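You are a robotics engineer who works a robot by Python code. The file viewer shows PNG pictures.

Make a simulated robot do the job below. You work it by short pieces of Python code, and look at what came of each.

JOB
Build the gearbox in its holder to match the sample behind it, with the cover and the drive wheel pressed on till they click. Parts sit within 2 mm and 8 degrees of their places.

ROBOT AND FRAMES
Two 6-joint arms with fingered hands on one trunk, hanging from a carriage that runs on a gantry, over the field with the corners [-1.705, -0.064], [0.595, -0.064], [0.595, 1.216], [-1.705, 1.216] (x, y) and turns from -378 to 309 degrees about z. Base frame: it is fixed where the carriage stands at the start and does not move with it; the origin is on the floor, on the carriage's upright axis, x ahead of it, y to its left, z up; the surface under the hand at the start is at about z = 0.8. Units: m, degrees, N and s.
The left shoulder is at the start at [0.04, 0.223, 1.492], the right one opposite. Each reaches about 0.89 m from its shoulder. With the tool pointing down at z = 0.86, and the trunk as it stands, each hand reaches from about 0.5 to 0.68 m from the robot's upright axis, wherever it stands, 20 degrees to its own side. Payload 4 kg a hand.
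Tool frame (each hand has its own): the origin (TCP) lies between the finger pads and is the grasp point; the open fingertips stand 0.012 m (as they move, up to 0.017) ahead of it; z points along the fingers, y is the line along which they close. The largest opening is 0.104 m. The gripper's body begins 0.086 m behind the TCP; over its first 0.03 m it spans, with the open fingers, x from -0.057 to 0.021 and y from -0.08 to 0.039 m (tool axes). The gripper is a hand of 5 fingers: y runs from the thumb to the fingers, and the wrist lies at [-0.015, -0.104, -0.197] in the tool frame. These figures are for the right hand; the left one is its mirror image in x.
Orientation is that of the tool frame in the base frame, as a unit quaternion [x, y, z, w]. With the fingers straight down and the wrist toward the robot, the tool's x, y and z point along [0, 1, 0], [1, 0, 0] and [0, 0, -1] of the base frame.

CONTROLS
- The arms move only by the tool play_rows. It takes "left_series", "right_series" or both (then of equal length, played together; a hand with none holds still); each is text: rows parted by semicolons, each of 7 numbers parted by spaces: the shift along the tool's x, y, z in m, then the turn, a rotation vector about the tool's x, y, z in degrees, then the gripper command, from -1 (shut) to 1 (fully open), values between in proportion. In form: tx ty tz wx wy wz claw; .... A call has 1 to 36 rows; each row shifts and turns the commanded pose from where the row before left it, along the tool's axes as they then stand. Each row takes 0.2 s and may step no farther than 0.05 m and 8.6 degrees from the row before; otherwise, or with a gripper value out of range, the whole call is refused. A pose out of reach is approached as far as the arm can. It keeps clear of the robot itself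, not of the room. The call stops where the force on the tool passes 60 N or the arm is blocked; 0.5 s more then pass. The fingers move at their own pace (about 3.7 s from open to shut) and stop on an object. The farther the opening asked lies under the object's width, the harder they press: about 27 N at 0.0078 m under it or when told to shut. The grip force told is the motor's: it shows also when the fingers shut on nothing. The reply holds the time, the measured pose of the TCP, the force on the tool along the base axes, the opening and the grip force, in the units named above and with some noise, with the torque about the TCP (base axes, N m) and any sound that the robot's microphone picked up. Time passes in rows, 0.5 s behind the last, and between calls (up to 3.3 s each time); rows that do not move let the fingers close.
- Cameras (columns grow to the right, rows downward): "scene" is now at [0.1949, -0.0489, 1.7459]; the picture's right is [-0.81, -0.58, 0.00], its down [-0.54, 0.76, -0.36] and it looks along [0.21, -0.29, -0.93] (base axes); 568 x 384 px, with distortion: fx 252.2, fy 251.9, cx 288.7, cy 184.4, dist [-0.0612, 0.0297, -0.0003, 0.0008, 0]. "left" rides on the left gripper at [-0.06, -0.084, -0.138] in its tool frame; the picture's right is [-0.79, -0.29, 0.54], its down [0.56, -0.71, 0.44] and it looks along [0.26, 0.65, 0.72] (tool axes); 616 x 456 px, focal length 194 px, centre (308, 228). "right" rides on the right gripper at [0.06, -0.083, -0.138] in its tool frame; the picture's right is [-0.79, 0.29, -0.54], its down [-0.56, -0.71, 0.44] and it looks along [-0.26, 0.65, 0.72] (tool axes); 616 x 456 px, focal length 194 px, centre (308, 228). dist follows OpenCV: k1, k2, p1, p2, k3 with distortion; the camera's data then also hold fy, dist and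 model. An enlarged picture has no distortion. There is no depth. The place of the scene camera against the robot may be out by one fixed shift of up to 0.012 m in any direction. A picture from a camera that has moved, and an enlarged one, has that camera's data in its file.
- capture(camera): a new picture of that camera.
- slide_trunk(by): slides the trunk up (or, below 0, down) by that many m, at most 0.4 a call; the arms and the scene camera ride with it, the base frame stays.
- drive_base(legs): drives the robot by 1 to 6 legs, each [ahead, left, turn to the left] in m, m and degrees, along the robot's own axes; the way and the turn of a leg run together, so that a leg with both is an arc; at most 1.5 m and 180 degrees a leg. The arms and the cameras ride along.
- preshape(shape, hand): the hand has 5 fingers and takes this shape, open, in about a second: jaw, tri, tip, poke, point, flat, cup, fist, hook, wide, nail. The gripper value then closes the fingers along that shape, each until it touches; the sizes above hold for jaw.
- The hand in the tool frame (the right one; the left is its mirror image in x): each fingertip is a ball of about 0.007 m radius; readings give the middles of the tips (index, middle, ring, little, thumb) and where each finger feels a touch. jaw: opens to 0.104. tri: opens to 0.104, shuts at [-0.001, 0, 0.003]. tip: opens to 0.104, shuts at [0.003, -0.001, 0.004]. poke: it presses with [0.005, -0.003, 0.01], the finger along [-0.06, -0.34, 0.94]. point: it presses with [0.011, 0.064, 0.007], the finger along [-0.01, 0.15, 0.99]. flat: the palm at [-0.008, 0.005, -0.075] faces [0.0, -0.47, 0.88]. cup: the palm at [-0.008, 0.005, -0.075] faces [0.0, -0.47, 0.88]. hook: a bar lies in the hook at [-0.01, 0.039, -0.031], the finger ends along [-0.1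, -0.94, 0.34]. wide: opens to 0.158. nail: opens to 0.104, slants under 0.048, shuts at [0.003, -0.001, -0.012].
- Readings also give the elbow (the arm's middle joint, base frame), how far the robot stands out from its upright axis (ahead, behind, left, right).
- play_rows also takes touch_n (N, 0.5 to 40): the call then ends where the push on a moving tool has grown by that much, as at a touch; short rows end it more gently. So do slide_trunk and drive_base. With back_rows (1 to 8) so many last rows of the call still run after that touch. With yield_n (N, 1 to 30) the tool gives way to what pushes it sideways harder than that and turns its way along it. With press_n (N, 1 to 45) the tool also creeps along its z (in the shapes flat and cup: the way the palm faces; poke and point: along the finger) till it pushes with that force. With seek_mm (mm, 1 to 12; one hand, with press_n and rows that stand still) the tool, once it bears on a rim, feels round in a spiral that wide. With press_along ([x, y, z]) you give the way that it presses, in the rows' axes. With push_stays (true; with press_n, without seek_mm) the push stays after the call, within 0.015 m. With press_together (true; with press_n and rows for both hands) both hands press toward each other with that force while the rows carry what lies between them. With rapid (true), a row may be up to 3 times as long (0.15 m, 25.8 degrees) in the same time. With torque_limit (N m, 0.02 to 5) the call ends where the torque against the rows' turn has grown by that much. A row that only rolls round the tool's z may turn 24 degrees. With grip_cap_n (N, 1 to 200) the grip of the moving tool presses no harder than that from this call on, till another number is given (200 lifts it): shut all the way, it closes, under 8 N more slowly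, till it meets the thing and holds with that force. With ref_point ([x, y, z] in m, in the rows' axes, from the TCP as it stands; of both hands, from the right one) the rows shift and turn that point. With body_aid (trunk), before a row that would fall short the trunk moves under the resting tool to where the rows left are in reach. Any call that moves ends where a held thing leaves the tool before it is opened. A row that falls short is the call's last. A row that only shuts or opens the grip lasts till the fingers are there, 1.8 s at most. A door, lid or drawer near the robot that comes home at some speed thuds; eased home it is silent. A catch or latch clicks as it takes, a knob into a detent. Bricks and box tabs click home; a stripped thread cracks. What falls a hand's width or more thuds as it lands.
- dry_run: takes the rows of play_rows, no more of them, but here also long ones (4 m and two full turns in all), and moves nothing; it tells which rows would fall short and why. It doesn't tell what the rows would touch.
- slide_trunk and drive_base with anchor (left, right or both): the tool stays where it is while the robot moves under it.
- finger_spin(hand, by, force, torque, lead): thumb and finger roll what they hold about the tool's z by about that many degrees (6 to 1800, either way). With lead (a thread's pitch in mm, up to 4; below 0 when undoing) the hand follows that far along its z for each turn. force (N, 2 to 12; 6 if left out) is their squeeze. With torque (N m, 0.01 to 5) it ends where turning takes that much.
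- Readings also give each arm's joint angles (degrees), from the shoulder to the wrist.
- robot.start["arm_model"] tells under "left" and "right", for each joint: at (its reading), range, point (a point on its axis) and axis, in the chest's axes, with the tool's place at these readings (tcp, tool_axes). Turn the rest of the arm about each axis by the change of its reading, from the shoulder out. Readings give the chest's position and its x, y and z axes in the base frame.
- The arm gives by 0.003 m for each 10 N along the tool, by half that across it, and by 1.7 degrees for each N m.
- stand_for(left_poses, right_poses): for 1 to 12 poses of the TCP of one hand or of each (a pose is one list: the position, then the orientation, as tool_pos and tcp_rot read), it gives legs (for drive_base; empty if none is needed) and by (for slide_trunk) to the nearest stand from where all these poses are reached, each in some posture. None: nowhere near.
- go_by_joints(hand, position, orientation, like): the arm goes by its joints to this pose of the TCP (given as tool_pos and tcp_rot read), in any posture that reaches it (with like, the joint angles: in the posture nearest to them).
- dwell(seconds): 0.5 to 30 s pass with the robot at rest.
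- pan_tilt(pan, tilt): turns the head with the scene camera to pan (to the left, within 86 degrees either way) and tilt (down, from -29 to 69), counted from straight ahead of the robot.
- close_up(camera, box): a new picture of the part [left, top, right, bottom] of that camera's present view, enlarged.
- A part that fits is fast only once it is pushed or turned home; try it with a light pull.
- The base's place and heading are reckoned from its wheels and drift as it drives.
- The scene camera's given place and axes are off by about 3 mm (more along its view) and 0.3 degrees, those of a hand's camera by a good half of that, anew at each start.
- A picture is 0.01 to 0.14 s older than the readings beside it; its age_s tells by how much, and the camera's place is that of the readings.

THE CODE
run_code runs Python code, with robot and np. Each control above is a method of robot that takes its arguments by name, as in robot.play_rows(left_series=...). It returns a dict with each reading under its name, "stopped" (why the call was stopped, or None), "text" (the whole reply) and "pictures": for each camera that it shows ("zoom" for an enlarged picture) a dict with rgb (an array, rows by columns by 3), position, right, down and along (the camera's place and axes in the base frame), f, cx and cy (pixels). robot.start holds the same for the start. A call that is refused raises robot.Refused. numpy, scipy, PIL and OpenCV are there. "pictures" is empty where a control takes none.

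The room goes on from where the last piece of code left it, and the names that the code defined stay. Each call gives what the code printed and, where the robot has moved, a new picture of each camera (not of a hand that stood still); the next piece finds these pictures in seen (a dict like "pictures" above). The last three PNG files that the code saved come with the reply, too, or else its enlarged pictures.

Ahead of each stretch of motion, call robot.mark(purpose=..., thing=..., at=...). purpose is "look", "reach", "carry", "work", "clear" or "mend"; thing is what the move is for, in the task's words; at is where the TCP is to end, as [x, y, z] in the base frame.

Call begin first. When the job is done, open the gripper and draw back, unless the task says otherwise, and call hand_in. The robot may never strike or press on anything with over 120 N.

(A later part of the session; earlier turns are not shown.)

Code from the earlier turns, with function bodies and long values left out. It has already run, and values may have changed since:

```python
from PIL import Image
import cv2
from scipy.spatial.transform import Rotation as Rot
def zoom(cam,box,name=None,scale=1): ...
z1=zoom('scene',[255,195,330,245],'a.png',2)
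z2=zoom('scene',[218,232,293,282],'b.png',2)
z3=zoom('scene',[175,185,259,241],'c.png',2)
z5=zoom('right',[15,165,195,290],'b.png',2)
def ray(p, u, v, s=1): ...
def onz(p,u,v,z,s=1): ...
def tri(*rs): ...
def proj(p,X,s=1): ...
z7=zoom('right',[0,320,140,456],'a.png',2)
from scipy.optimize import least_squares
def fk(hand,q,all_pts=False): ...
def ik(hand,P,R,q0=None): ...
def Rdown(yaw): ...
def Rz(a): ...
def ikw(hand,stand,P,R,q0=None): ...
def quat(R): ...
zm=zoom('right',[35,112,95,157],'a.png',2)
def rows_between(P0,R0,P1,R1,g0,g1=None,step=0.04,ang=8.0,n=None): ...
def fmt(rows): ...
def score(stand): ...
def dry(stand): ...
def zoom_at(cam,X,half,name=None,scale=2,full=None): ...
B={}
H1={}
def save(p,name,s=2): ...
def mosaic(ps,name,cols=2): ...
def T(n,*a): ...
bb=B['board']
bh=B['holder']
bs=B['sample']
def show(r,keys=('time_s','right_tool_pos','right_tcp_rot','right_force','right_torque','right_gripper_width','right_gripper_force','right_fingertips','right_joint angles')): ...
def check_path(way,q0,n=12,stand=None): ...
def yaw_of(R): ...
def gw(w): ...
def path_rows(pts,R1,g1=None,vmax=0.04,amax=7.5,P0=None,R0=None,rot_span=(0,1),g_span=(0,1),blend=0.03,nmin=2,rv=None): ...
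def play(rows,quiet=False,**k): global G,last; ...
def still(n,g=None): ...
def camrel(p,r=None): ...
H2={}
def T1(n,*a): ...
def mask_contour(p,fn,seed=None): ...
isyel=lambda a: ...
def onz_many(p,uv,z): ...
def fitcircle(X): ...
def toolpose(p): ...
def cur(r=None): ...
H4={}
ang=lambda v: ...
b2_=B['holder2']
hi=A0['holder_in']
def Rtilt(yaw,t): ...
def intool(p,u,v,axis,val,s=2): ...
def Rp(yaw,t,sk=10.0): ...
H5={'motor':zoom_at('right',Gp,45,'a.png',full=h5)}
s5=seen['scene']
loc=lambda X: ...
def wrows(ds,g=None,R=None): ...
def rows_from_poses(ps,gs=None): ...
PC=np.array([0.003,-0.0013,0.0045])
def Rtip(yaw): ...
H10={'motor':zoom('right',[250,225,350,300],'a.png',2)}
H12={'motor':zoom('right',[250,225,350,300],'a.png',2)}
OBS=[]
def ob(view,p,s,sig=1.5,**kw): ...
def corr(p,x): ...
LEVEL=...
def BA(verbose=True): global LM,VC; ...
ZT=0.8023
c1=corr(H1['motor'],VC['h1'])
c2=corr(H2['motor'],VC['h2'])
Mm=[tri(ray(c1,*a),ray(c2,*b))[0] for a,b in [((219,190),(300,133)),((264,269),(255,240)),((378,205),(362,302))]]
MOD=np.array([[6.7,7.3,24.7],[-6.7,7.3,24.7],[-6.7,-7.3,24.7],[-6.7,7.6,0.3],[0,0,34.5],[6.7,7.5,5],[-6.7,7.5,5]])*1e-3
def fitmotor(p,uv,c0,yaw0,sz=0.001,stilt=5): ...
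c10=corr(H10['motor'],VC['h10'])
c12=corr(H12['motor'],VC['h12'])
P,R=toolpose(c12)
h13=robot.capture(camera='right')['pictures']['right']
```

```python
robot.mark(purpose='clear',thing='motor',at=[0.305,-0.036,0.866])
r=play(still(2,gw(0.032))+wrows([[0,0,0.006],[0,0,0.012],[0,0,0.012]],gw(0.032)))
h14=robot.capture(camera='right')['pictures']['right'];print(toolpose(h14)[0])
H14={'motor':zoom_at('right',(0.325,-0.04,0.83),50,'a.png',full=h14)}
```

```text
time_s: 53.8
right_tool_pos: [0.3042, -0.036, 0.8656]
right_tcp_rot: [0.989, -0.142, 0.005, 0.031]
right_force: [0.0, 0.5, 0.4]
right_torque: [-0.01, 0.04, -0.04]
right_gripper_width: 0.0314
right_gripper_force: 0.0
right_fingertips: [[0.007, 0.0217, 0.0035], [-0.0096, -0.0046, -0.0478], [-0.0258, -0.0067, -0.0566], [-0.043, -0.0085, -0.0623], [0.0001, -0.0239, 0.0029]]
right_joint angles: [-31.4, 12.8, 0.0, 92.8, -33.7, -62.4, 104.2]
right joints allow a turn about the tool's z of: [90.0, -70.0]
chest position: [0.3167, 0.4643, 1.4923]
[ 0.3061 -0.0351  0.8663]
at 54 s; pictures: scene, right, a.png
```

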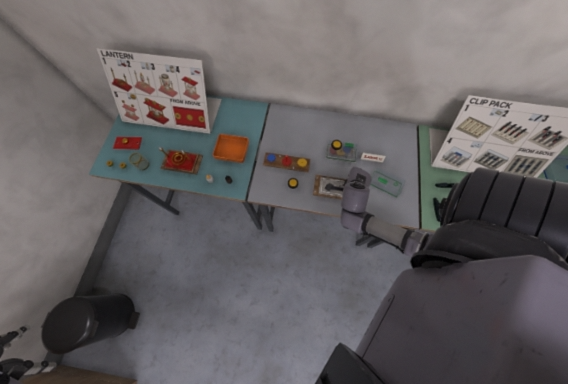

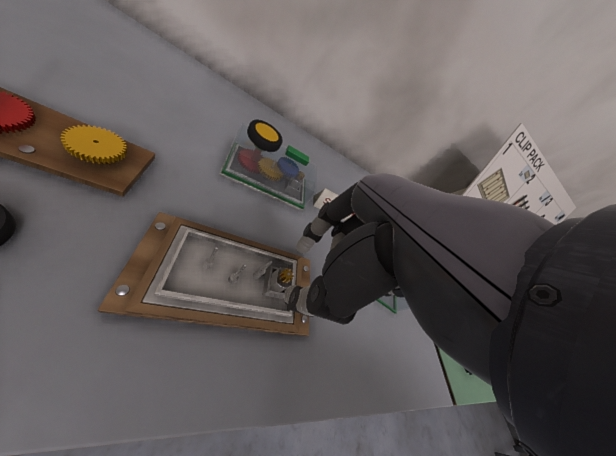

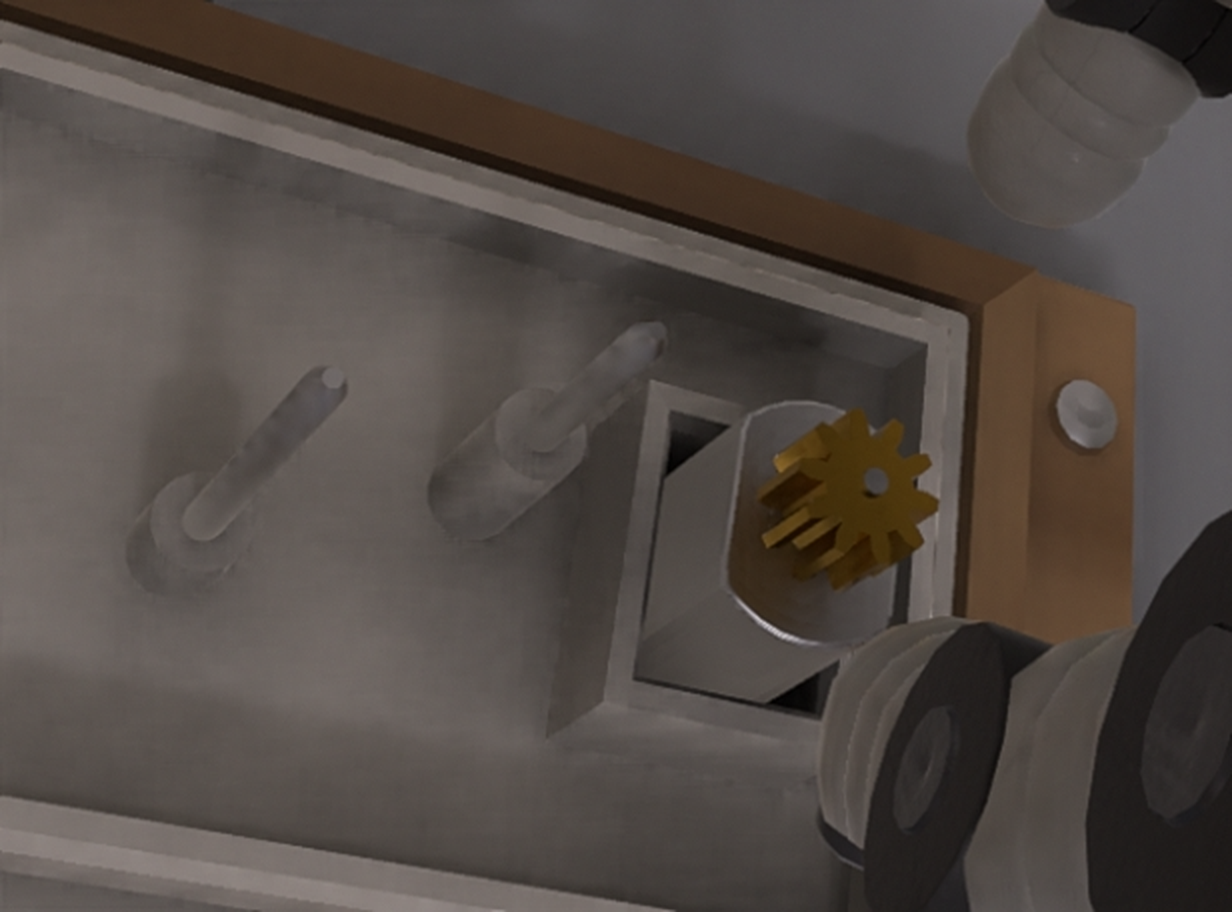

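```python
def locate(*groups,sp=0.0015,sr=0.002):
    L=[(p,n,uv) for p,d in groups for n,uv in d.items()]
    def f(x):
        x=x*1e-3
        return np.r_[np.concatenate([(proj(corr(p,x),LM[n],2)[0]-uv)/(3 if n[:2] in('bc','bs','sc','pl') else 1.5) for p,n,uv in L]),x[:3]/sp,x[3:]/sr]
    s=least_squares(f,np.zeros(6),loss='soft_l1',f_scale=2)
    print('corr',s.x[:3].round(2),np.degrees(s.x[3:]*1e-3).round(2),'res',s.fun[:-6].round(1))
    return s.x*1e-3
m=H14['motor']
x=locate((m,dict(py=(333,378),pb=(654,333),kPM=(651,380),kPP=(604,701),kPPb=(546,738),sc3=(1087,413),rMM=(927,342))))
c=corr(m,x);print('motor tip',onz(c,876,482,0.8466,2),'wanted',LM['s_m']-LM['s_rPP']+LM['rPP'])
print('tool now',toolpose(c)[0],'at h12',toolpose(c12)[0],'commanded shift',[-0.002,0.0032,0.0115])
cp=corr(H12['pins'],VC['h12'])
for n,uv in(('pr',(181,338)),('py',(510,539)),('pb',(861,444))):print(n,'boss top',tri(ray(cp,*uv,2),(LM[n],np.array([0,0,1.])))[0])
TC=np.array([-0.0015,-0.0015,0.0035])
R1=Rdown(-40);tg=np.array([*LM['redtop'][:2],0.888])-R1@TC
P,R=cur()
robot.mark(purpose='reach',thing='red gear',at=list(tg))
r=play(path_rows([(0.36,-0.052,0.89),tg],R1,gw(0.06),vmax=0.04),quiet=True)
r=robot.preshape(shape='tri',hand='right');last=r;G=1.0;show(r)
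h15=robot.capture(camera='right')['pictures']['right'];print(toolpose(h15)[0],tg)
H15={'red':zoom_at('right',(0.57,-0.11,0.83),75,'a.png',full=h15)}
B['holder4']=zoom_at('scene',(0.343,-0.04,0.82),20,'b.png',full=s5)
```

```text
corr [-0.78 -1.73 -0.29] [ 0.06 -0.13 -0.07] res [ 0.1  0.4  1.4 -1.7  0.1  0.1 -0.2 -0.1 -0.6  0.1 -1.   0.6 -0.3  0.8]
motor tip [ 0.3099 -0.0372  0.8466] wanted [ 0.3097 -0.0378  0.8465]
tool now [ 0.3055 -0.0366  0.8657] at h12 [ 0.3077 -0.0409  0.8547] commanded shift [-0.002, 0.0032, 0.0115]
pr boss top [ 0.3764 -0.0412  0.8201]
py boss top [ 0.3517 -0.033   0.8194]
pb boss top [ 0.3298 -0.043   0.8272]
time_s: 57.6
right_tool_pos: [0.5567, -0.1191, 0.8915]
right_tcp_rot: [0.907, 0.421, 0.002, 0.002]
right_force: [0.6, -0.5, -1.1]
right_torque: [-0.04, -0.01, 0.01]
right_gripper_width: 0.0952
right_gripper_force: 0.0
right_fingertips: [[0.0109, 0.0555, 0.0037], [-0.0101, 0.0543, 0.0038], [-0.0258, -0.0067, -0.0566], [-0.043, -0.0085, -0.0623], [0.0003, -0.0583, 0.0016]]
right_joint angles: [-0.3, 16.9, 0.0, 79.4, 7.3, -43.1, 16.3]
chest position: [0.3167, 0.4643, 1.4923]
[ 0.5561 -0.1165  0.893 ] [ 0.5582 -0.1174  0.8915]
at 59 s; pictures: scene, right, a.png, b.png
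```

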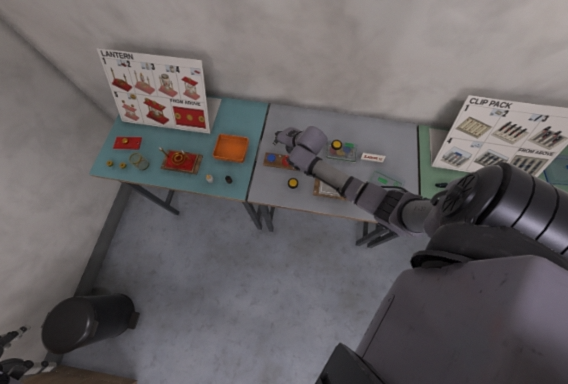

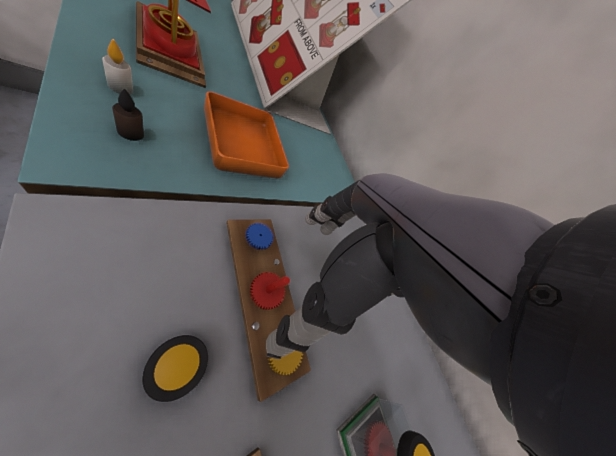

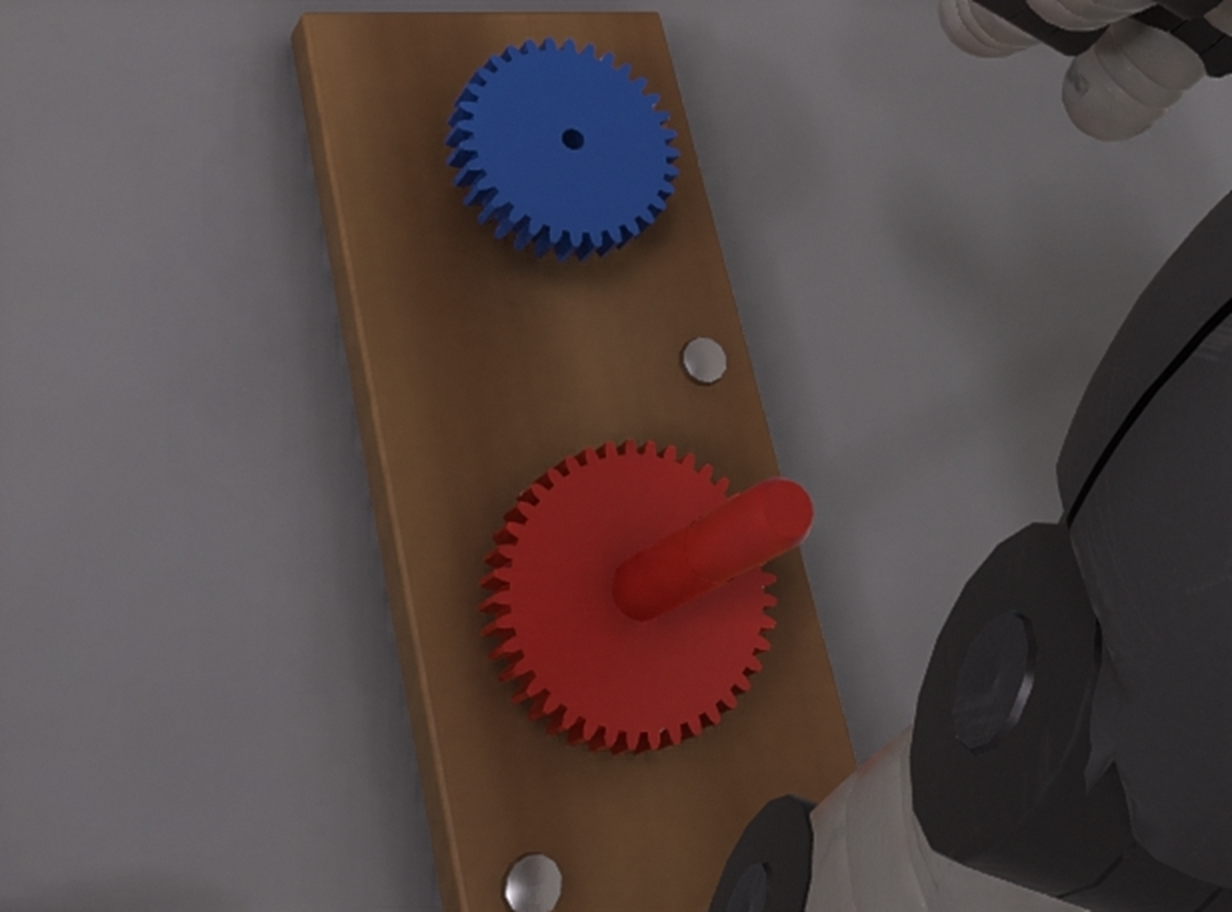

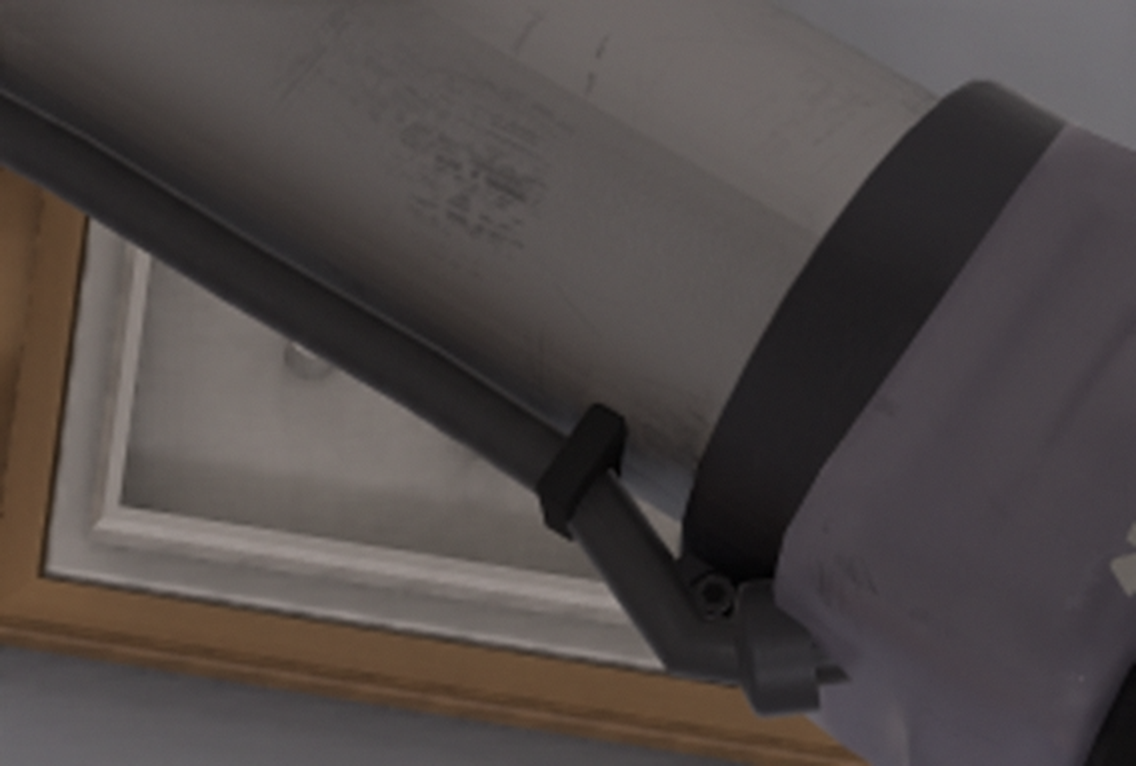

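```python
from scipy.ndimage import map_coordinates,gaussian_filter
m=H15['red']
x15=locate((m,dict(blue=(572.5,139),redtop=(786,509),bc1=(303,14),bc2=(659,14),bs2=(705,359),bs1=(535,883))))
P,R=toolpose(corr(h15,x15));print(P,yaw_of(R),'centre',P+R@TC)
H15['r']=zoom_at('right',(0.556,-0.1176,0.825),36,full=h15);H15['b']=zoom_at('right',LM['blue'],26,full=h15)
def rectify(p,c,Rm=np.eye(3),half=0.026,n=520):
    g=(np.arange(n)-(n-1)/2)*2*half/n;X,Y=np.meshgrid(g,-g)
    uv=proj(p,np.c_[X.ravel(),Y.ravel(),0*X.ravel()]@Rm.T+c)
    return cv2.remap(p['rgb'],uv[:,0].reshape(n,n).astype(np.float32),uv[:,1].reshape(n,n).astype(np.float32),cv2.INTER_CUBIC)
def teeth(p,c,rs):
    th=np.linspace(0,2*np.pi,1440,endpoint=False);out=[]
    for r_ in rs:
        uv=proj(p,np.c_[r_*np.cos(th),r_*np.sin(th),0*th]+c);a=p['rgb'].astype(float);v=map_coordinates(a.max(2)-a.min(2),[uv[:,1],uv[:,0]],order=1)
        F=np.fft.rfft(v);k=20+np.argmax(abs(F[20:60]));out.append((r_,int(k),round(float(abs(F[k])/720),1),round(float(-np.degrees(np.angle(F[k]))/k),2)))
    return out
pr_=corr(H15['r'],x15);pb_=corr(H15['b'],x15);py_=corr(H1['yellow'],VC['h1'])
cr=np.array([*LM['redtop'][:2],0.8165])
print(teeth(pr_,cr,[0.021,0.022,0.023]),teeth(pb_,LM['blue'],[0.015,0.016,0.017]),teeth(py_,LM['yellow'],[0.018,0.019,0.02]),sep='\n')
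mosaic([rectify(pr_,cr),rectify(py_,LM['yellow']),rectify(pb_,LM['blue'])],'a.png',3)
```

```text
corr [ 1.5  -1.24 -0.01] [-0.03 -0.02 -0.04] res [ 0.5 -0.  -0.1 -0.4  0.5  0.6 -0.  -0.3 -0.2  0.1 -0.8  0.2]
[ 0.5576 -0.1178  0.893 ] -40.263399565056154 centre [ 0.5555 -0.118   0.8895]
[(0.021, 41, 12.2, -4.05), (0.022, 44, 6.9, 2.07), (0.023, 44, 2.1, 1.74)]
[(0.015, 32, 23.0, 0.12), (0.016, 32, 25.0, 0.16), (0.017, 33, 9.7, 4.55)]
[(0.018, 36, 39.6, 0.15), (0.019, 36, 20.3, 0.14), (0.02, 40, 9.5, -2.98)]
at 62 s; pictures: a.png
```

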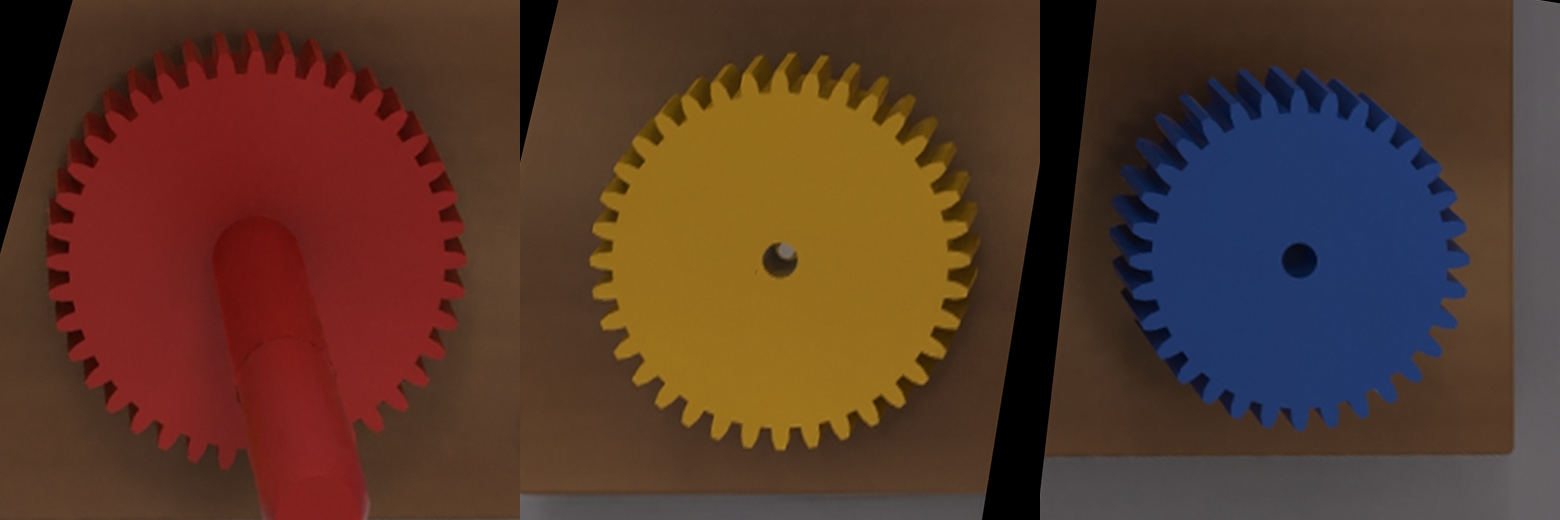

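```python
def outline(N):
    rp=N/2;rb=rp*np.cos(np.radians(20));inv=lambda a:np.tan(a)-a
    def half(r): return np.pi/(2*N)+inv(np.radians(20))-inv(np.arccos(min(1,rb/r)))
    pts=[]
    rr=np.linspace(rp-1.2,rp+1,6)
    for k in range(N):
        a=2*np.pi*k/N
        pts+=[(r,a-half(r)) for r in rr]+[(rp+1,a)]+[(r,a+half(r)) for r in rr[::-1]]+[(rr[0],a+np.pi/N-0.2/rp),(rr[0],a+np.pi/N+0.2/rp)]
    pts=np.array(pts);Q=np.c_[pts[:,0]*np.cos(pts[:,1]),pts[:,0]*np.sin(pts[:,1])]
    t=np.roll(Q,-1,0)-np.roll(Q,1,0);nrm=np.c_[t[:,1],-t[:,0]];nrm/=np.linalg.norm(nrm,axis=1)[:,None]
    return np.c_[Q,0*Q[:,0]]*1e-3,np.c_[nrm,0*Q[:,0]]
from scipy.optimize import minimize
def gearR(x): return Rot.from_rotvec(np.radians([x[3],x[4],0])).as_matrix()@Rz(x[5])
def fitgear(p,N,c0,pts=(),name='g.png',tilt0=(0,0),tol=16):
    """c0: guess of top face centre; pts: [(model point,(u,v) at scale 2)]"""
    Q,nr=outline(N);a=p['rgb'].astype(float);rin=(N/2-3)*1e-3
    th=np.linspace(0,2*np.pi,90);uv=proj(p,np.c_[rin*np.cos(th),rin*np.sin(th),0*th]+c0)
    col=np.array([map_coordinates(a[...,k],[uv[:,1],uv[:,0]],order=1) for k in range(3)]).T;sat=col.max(1)-col.min(1)
    col=np.median(col[sat>0.8*np.percentile(sat,90)],0)
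    Lk=1/(1+np.exp(np.clip((np.linalg.norm(a-col,axis=2)-tol)/3,-30,30)))
    ppm=p['f']/np.linalg.norm(c0-p['position'])*1e-3
    def cost(x,I,d):
        Rm=gearR(x);c=x[:3]*1e-3
        ui=proj(p,(Q-nr*d)@Rm.T+c);uo=proj(p,(Q+nr*d)@Rm.T+c)
        e=-(map_coordinates(I,[ui[:,1],ui[:,0]],order=1)-map_coordinates(I,[uo[:,1],uo[:,0]],order=1)).sum()
        for X,u in pts:e+=0.5*((proj(p,Rm@np.array(X)+c,2)[0]-u)**2).sum()
        return e
    I1=gaussian_filter(Lk,0.35*ppm);I2=gaussian_filter(Lk,0.15*ppm)
    best=min((minimize(cost,np.r_[np.array(c0)*1e3,tilt0,ph],args=(I1,0.0004),method='BFGS',options=dict(eps=1e-2,maxiter=60)) for ph in np.arange(4)*90/N),key=lambda s:s.fun)
    s=minimize(cost,best.x,args=(I2,0.0002),method='Nelder-Mead',options=dict(initial_simplex=best.x+np.r_[np.zeros((1,6)),np.eye(6)*0.2],xatol=2e-3,fatol=1e-3,maxiter=2000))
    x=s.x;im=cv2.resize(p['rgb'],None,fx=2,fy=2,interpolation=cv2.INTER_CUBIC)
    cv2.polylines(im,[(proj(p,Q@gearR(x).T+x[:3]*1e-3,2)*16).round().astype(np.int32)],True,(0,255,0),1,cv2.LINE_AA,4)
    if name:Image.fromarray(im).save(name)
    print('gear',x.round(2),'score',round(-s.fun/len(Q),2))
    return x
fitgear(pr_,40,np.array([*LM['redtop'][:2],0.816]),name=None);fitgear(pb_,32,LM['blue'],name=None);fitgear(py_,36,LM['yellow'],name=None)
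TC=np.array([-0.0022,-0.0003,0.0035])
P,R=toolpose(corr(h15,x15));R1=Rdown(-40.2);tg=np.array([*LM['redtop'][:2],0.8485])-R1@TC
robot.mark(purpose='reach',thing='red gear',at=list(tg))
r=play(path_rows([tg],R1,gw(0.02),P0=P,R0=R,nmin=10,g_span=(0,0.1))+still(1,gw(0.02)))
h16=robot.capture(camera='right')['pictures']['right'];print(toolpose(h16)[0],tg)
H16={'red':zoom('right',[235,195,375,335],'a.png',2)}
```

```text
gear [ 555.92 -118.11  815.56    0.05    0.15    9.17] score 0.62
gear [ 620.1  -117.9   826.49    0.15    0.41    0.13] score 0.68
gear [ 491.58 -118.68  822.67    0.41    0.15    0.08] score 0.72
time_s: 64.4
right_tool_pos: [0.5581, -0.1178, 0.8496]
right_tcp_rot: [0.907, 0.421, 0.002, 0.002]
right_force: [-0.2, 0.0, 0.0]
right_torque: [-0.03, -0.01, 0.01]
right_gripper_width: 0.0206
right_gripper_force: 0.0
right_fingertips: [[0.0068, 0.0178, 0.0039], [-0.0103, 0.0172, 0.0043], [-0.0258, -0.0067, -0.0566], [-0.0413, -0.0099, -0.0623], [-0.0004, -0.0179, 0.0026]]
right_joint angles: [2.6, 14.8, 0.0, 68.6, 6.5, -35.2, 14.5]
right joints allow a turn about the tool's z of: [100.0, -70.0]
chest position: [0.3166, 0.4643, 1.4923]
[ 0.5571 -0.1172  0.851 ] [ 0.5578 -0.1161  0.852 ]
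at 64 s; pictures: scene, right, a.png
```

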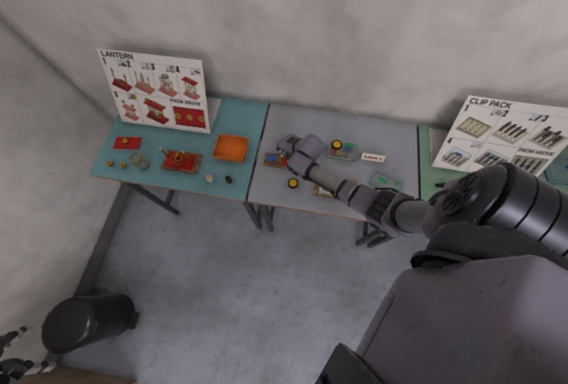

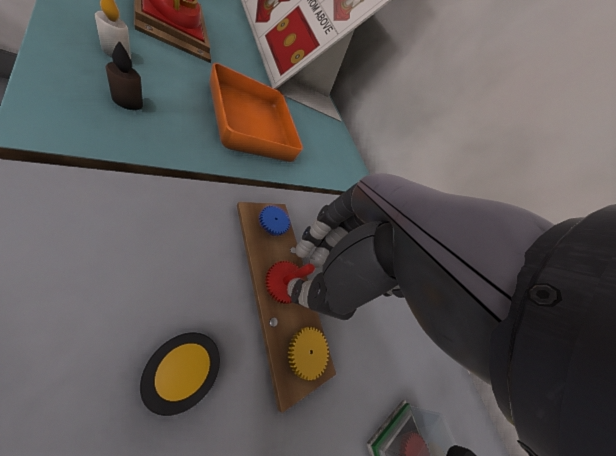

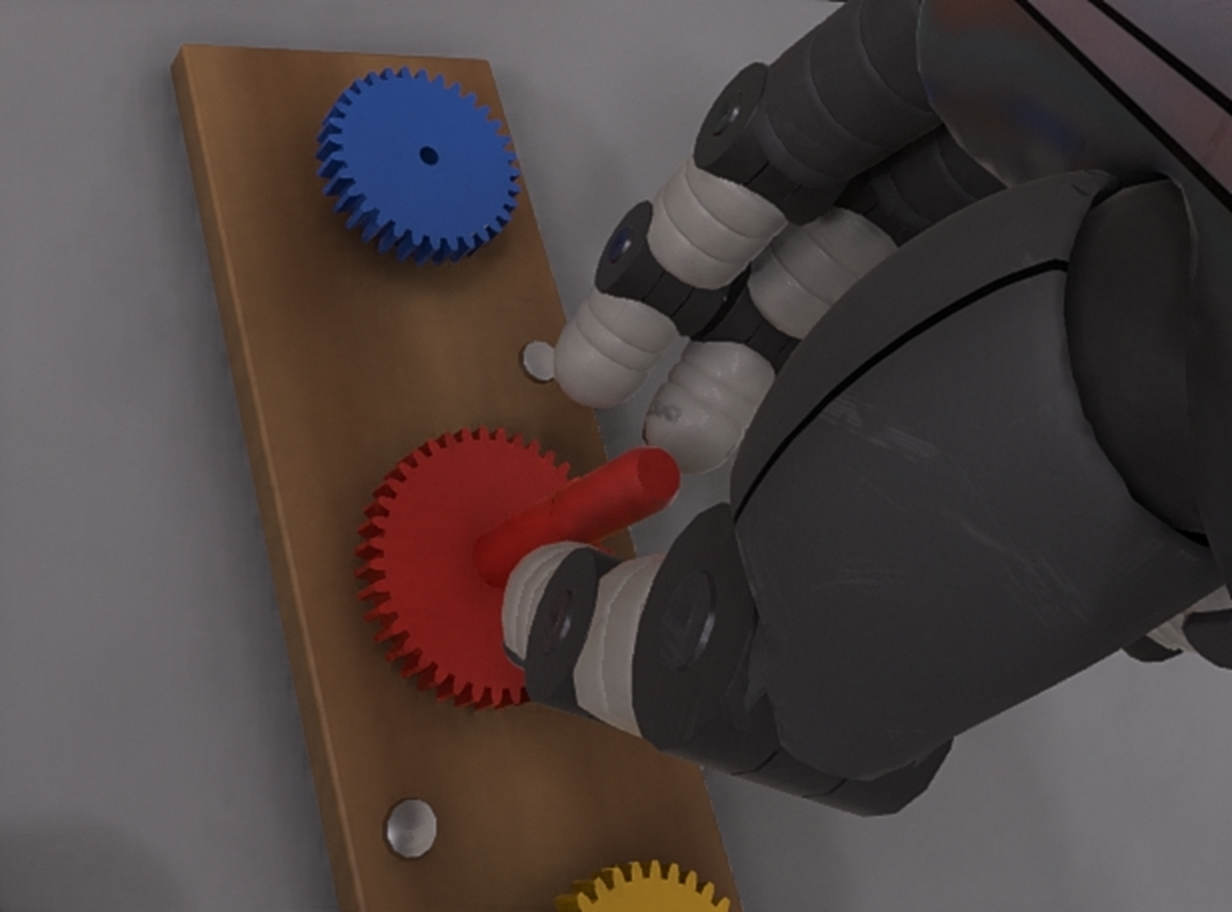

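```python
def fitgear(p,N,c0,pts=(),name='g.png',tilt0=(0,0),tol=16):
    Q,nr=outline(N);a=p['rgb'].astype(float);rin=(N/2-3)*1e-3
    th=np.linspace(0,2*np.pi,90);uv=proj(p,np.c_[rin*np.cos(th),rin*np.sin(th),0*th]+c0)
    col=np.array([map_coordinates(a[...,k],[uv[:,1],uv[:,0]],order=1) for k in range(3)]).T;sat=col.max(1)-col.min(1)
    col=np.median(col[sat>0.8*np.percentile(sat,90)],0)
    Lk=1/(1+np.exp(np.clip((np.linalg.norm(a-col,axis=2)-tol)/3,-30,30)))
    ppm=p['f']/np.linalg.norm(c0-p['position'])*1e-3
    def cost(x,I,d):
        Rm=gearR(x);c=x[:3]*1e-3;Qe=Q-nr*(x[6]*1e-4 if len(x)>6 else 0)
        ui=proj(p,(Qe-nr*d)@Rm.T+c);uo=proj(p,(Qe+nr*d)@Rm.T+c)
        e=-(map_coordinates(I,[ui[:,1],ui[:,0]],order=1)-map_coordinates(I,[uo[:,1],uo[:,0]],order=1)).sum()
        for X,u in pts:e+=0.5*((proj(p,Rm@np.array(X)+c,2)[0]-u)**2).sum()
        return e
    I1=gaussian_filter(Lk,0.35*ppm);I2=gaussian_filter(Lk,0.15*ppm)
    best=min((minimize(cost,np.r_[np.array(c0)*1e3,tilt0,ph],args=(I1,0.0004),method='BFGS',options=dict(eps=1e-2,maxiter=60)) for ph in np.arange(4)*90/N),key=lambda s:s.fun)
    x=np.r_[best.x,0.5]
    for it in range(2):
        s=minimize(cost,x,args=(I2,0.0002),method='Nelder-Mead',options=dict(initial_simplex=x+np.r_[np.zeros((1,7)),np.eye(7)*0.3],xatol=2e-3,fatol=1e-3,maxiter=2500));x=s.x
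    im=cv2.resize(p['rgb'],None,fx=2,fy=2,interpolation=cv2.INTER_CUBIC)
    cv2.polylines(im,[(proj(p,Q@gearR(x).T+x[:3]*1e-3,2)*16).round().astype(np.int32)],True,(0,255,0),1,cv2.LINE_AA,4)
    if name:Image.fromarray(im).save(name)
    print('gear',x.round(2),'score',round(-s.fun/len(Q),2))
    return x
fitgear(pr_,40,np.array([*LM['redtop'][:2],0.816]),name=None);fitgear(pb_,32,LM['blue'],name=None);fitgear(py_,36,LM['yellow'],name=None)
m=H16['red']
x16=locate((m,dict(blue=(429,155),redtop=(657,473),bc1=(183,45),bc2=(486,61),bs2=(543,360),bs1=(413,828))))
P,R=toolpose(corr(h16,x16));print(P,'axle in tool',R.T@(np.array([*LM['redtop'][:2],0.8485])-P))
H16['g']=zoom('right',[245,240,335,308])
fitgear(corr(H16['g'],x16),40,np.array([*LM['redtop'][:2],0.816]))
```

```text
gear [ 555.74 -117.34  817.23   -0.01    0.18    9.16    1.26] score 0.66
gear [ 619.34 -117.05  828.26    0.11    0.4     0.12    1.18] score 0.71
gear [ 492.36 -117.43  826.27    0.3     0.15    0.07    1.5 ] score 0.79
corr [ 0.84  0.31 -0.37] [ 0.01 -0.    0.  ] res [-0.1  0.1  0.3 -0.2 -0.   0.4  0.6 -0.1 -0.6  0.  -0.4 -0.1]
[ 0.558  -0.1168  0.8507] axle in tool [-0.0018 -0.001   0.0021]
gear [ 555.8  -117.31  816.88    0.16    0.37   -0.03    1.15] score 0.43
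at 64 s; pictures: g.png
```

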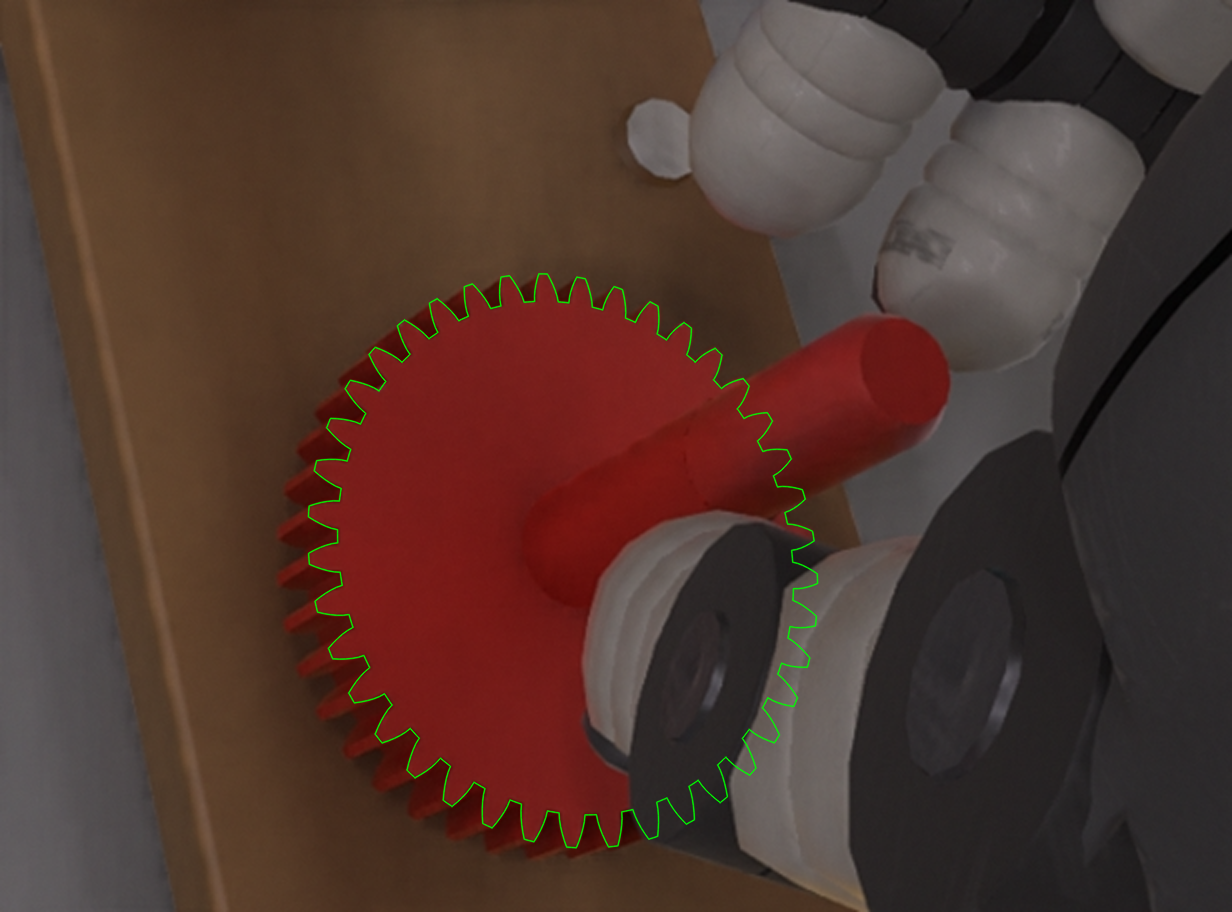

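```python
robot.mark(purpose='carry',thing='red gear',at=[0.558,-0.117,0.856])
r=play(still(4,-1)+wrows([[0,0,0.002],[0,0,0.003]],-1),grip_cap_n=4)
h17=robot.capture(camera='right')['pictures']['right']
H17={'g':zoom('right',[245,240,335,308])}
g17=fitgear(corr(H17['g'],x16),40,np.array([*LM['redtop'][:2],0.821]))
```

```text
time_s: 66.9
right_tool_pos: [0.5549, -0.1185, 0.8548]
right_tcp_rot: [0.907, 0.421, 0.002, 0.002]
right_force: [-0.2, -0.6, 0.5]
right_torque: [0.0, -0.05, 0.0]
right_gripper_width: 0.0024
right_gripper_force: 3.3
right_fingertips: [[0.0065, 0.0058, 0.0036], [-0.0107, 0.0063, 0.0036], [-0.0268, -0.0056, -0.0601], [-0.0423, -0.0087, -0.066], [-0.0001, -0.0087, 0.0024]]
right_touch: [[0.002, 0.003, 0.0037], [-0.0048, 0.0043, 0.0033], -, -, [-0.0013, -0.0033, 0.003]]
right_joint angles: [2.0, 15.0, 0.0, 70.2, 6.5, -36.3, 14.8]
right joints allow a turn about the tool's z of: [110.0, -80.0]
chest position: [0.3166, 0.4643, 1.4923]
gear [ 555.91 -115.89  822.6     2.02    0.85    7.01    0.96] score 0.46
at 67 s; pictures: scene, right, g.png
```

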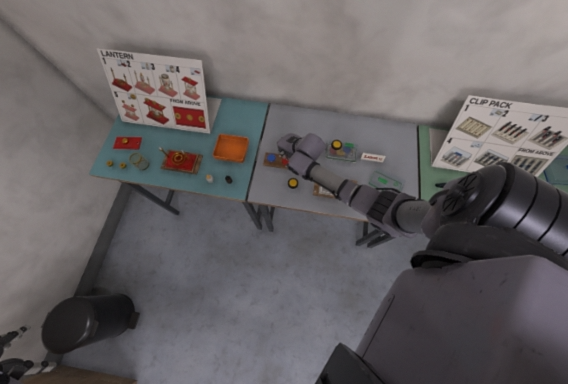

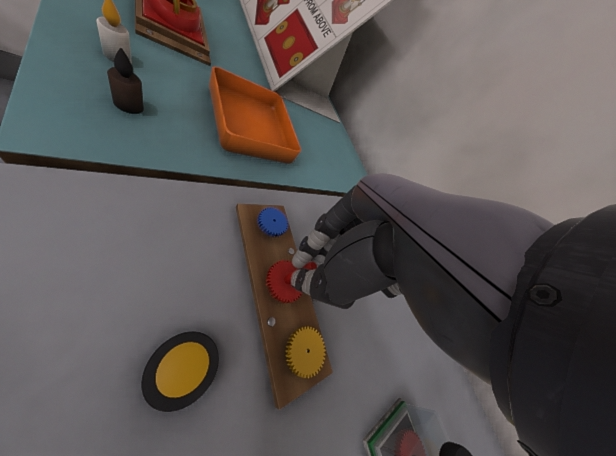

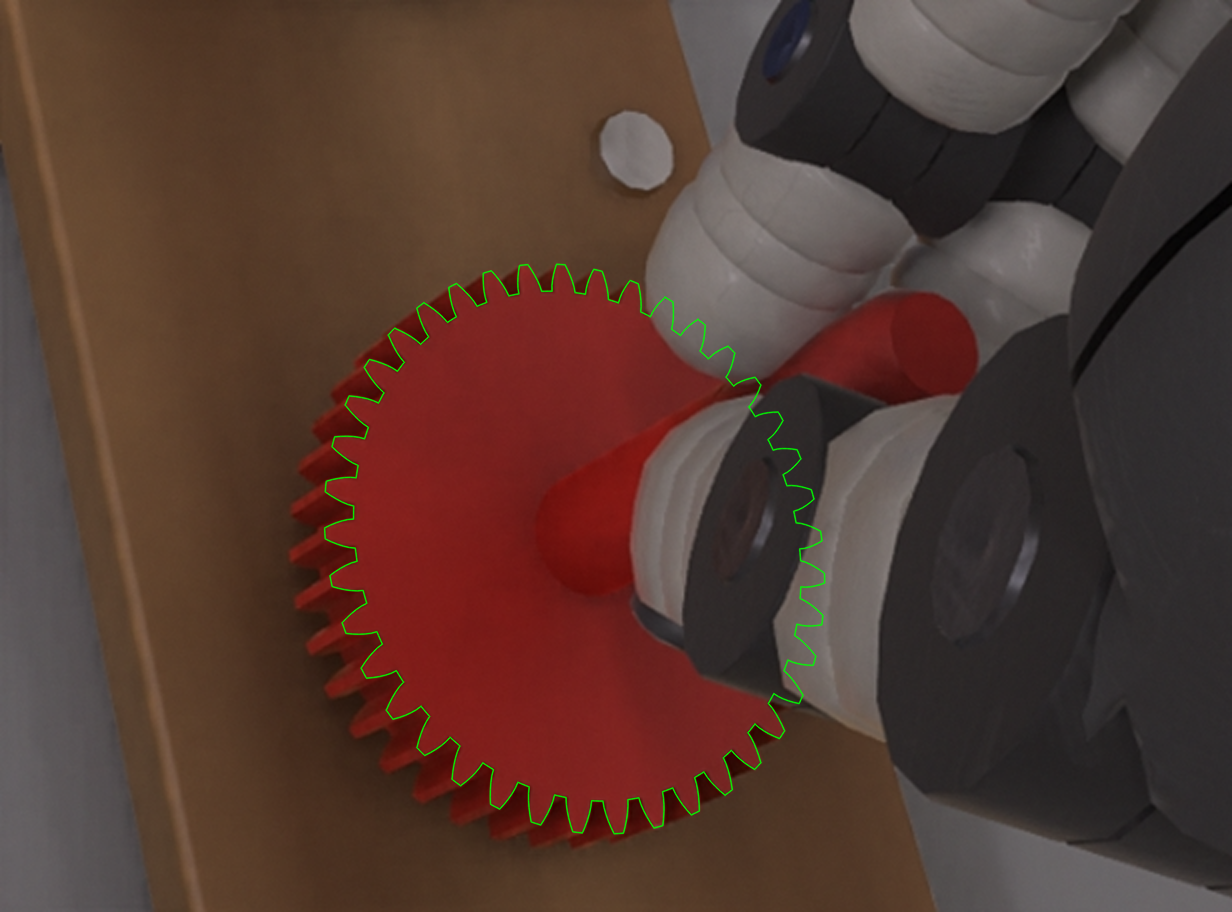

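```python
r=play(wrows([[0,0,0.001]]*5,-1))
H18={'g':zoom('right',[245,240,335,308])}
g18=fitgear(corr(H18['g'],x16),40,np.array([*LM['redtop'][:2],0.826]))
def gear_in_tool(p,x):
    P,R=toolpose(p);return (R.T@(x[:3]*1e-3-P)*1000).round(2),(R.T@gearR(x)[:,2]).round(3)
print(gear_in_tool(corr(H17['g'],x16),g17),gear_in_tool(corr(H18['g'],x16),g18))
```

```text
time_s: 68.2
right_tool_pos: [0.5566, -0.1181, 0.8607]
right_tcp_rot: [0.907, 0.421, 0.002, 0.002]
right_force: [0.7, -0.3, -0.2]
right_torque: [0.01, 0.01, -0.01]
right_gripper_width: 0.0023
right_gripper_force: 3.2
right_fingertips: [[0.0065, 0.0058, 0.0036], [-0.0107, 0.0063, 0.0036], [-0.0268, -0.0056, -0.0601], [-0.0423, -0.0087, -0.066], [-0.0001, -0.0087, 0.0024]]
right_touch: [[0.0021, 0.0035, 0.0038], [-0.0064, 0.0041, 0.0029], -, -, [-0.0011, -0.0035, 0.0025]]
right_joint angles: [1.7, 15.3, 0.0, 71.4, 6.6, -37.2, 15.0]
right joints allow a turn about the tool's z of: [110.0, -80.0]
chest position: [0.3167, 0.4643, 1.4923]
gear [ 555.76 -118.04  826.55    1.69    1.73    7.04    0.98] score 0.45
(array([-2.1 , -0.5 , 33.15]), array([-0.015,  0.037, -0.999])) (array([-2.49, -0.8 , 33.05]), array([-0.002,  0.047, -0.999]))
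at 68 s; pictures: scene, right, g.png
```

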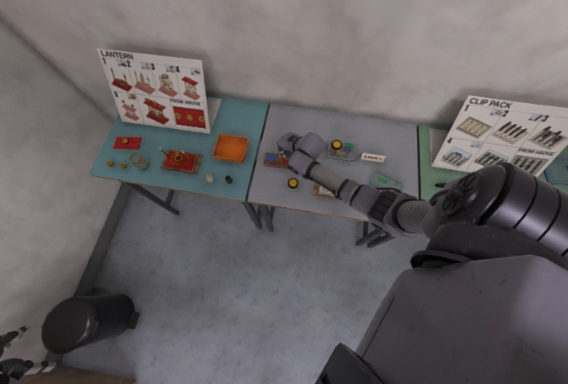

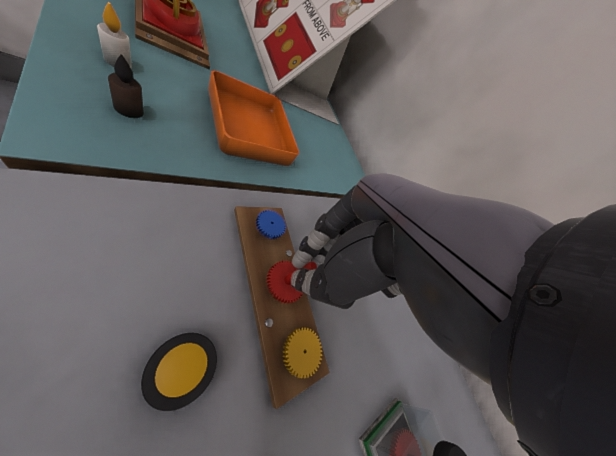

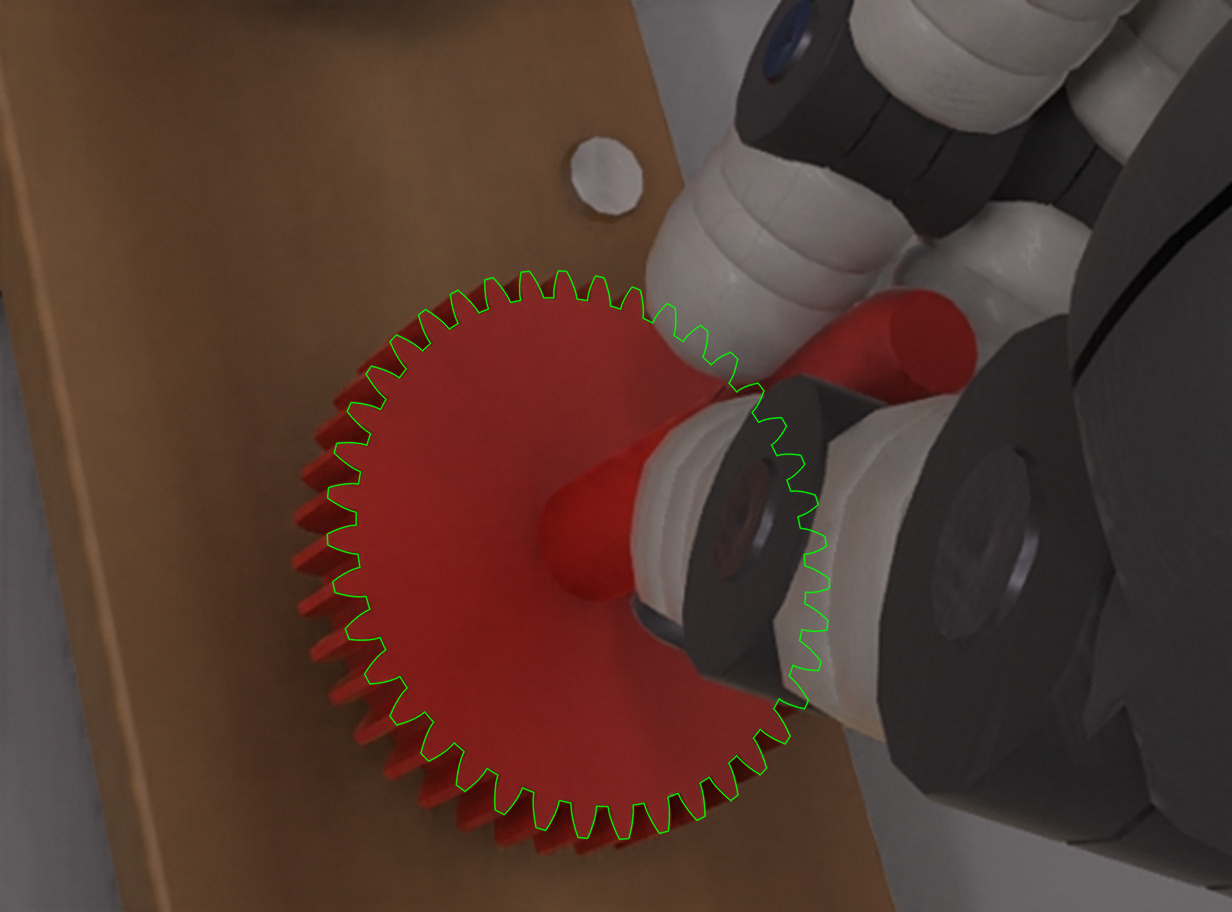

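```python
def level(yaw,ax):
    # tool orientation with given yaw such that tool-frame vector ax points up
    ax=np.array(ax,float);ax/=np.linalg.norm(ax);k=np.cross(ax,[0,0,-1.])
    return Rdown(yaw)@Rot.from_rotvec(k).as_matrix()
P,R=cur();R1=level(-40,[-0.005,0.042,-0.999])
tg=LM['pr']+[0,0,0.007]-R1@np.array([-0.0025,-0.001,0.0397])
robot.mark(purpose='carry',thing='red gear',at=list(tg))
up=wrows([[0,0,0.003],[0,0,0.005],[0,0,0.007]])
rows=up+path_rows([(P[0],P[1],0.903),(tg[0]+0.02,tg[1]-0.008,0.903),tg],R1,P0=P+[0,0,0.015],R0=R,vmax=0.02,blend=0.025,rot_span=(0.15,0.9))
r=play(rows)
h19=robot.capture(camera='right')['pictures']['right'];print(toolpose(h19)[0],tg)
H19={'g':zoom('right',[245,240,335,308])}
H19['all']=zoom_at('right',(0.35,-0.04,0.82),100,'a.png',full=h19)
B['hand19']=zoom_at('scene',(0.37,-0.04,0.845),18,'b.png',full=s5)
g19=fitgear(H19['g'],40,LM['pr']+[0,0,0.013]);print(gear_in_tool(H19['g'],g19))
```

```text
time_s: 72.2
right_tool_pos: [0.3758, -0.0395, 0.8971]
right_tcp_rot: [0.906, 0.424, 0.008, 0.016]
right_force: [-0.3, 0.4, 0.4]
right_torque: [-0.03, 0.03, -0.01]
right_gripper_width: 0.0023
right_gripper_force: 2.5
right_fingertips: [[0.0065, 0.0058, 0.0036], [-0.0107, 0.0063, 0.0036], [-0.0268, -0.0056, -0.0601], [-0.0423, -0.0087, -0.066], [-0.0001, -0.0087, 0.0024]]
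right_touch: [[0.0012, 0.0023, 0.0048], [-0.0062, 0.0043, 0.0035], -, -, [-0.0011, -0.003, 0.003]]
right_joint angles: [-36.6, 26.3, 0.0, 101.5, -2.5, -29.0, 38.5]
right joints allow a turn about the tool's z of: [150.0, -170.0]
chest position: [0.3166, 0.4643, 1.4923]
[ 0.3759 -0.0404  0.8964] [ 0.3776 -0.0387  0.8957]
gear [374.23 -40.9  863.81   2.58   6.2   -1.05   1.04] score 0.22
(array([-1.35, -2.07, 32.5 ]), array([ 0.033,  0.145, -0.989]))
at 72 s; pictures: scene, right, a.png, b.png, g.png
```

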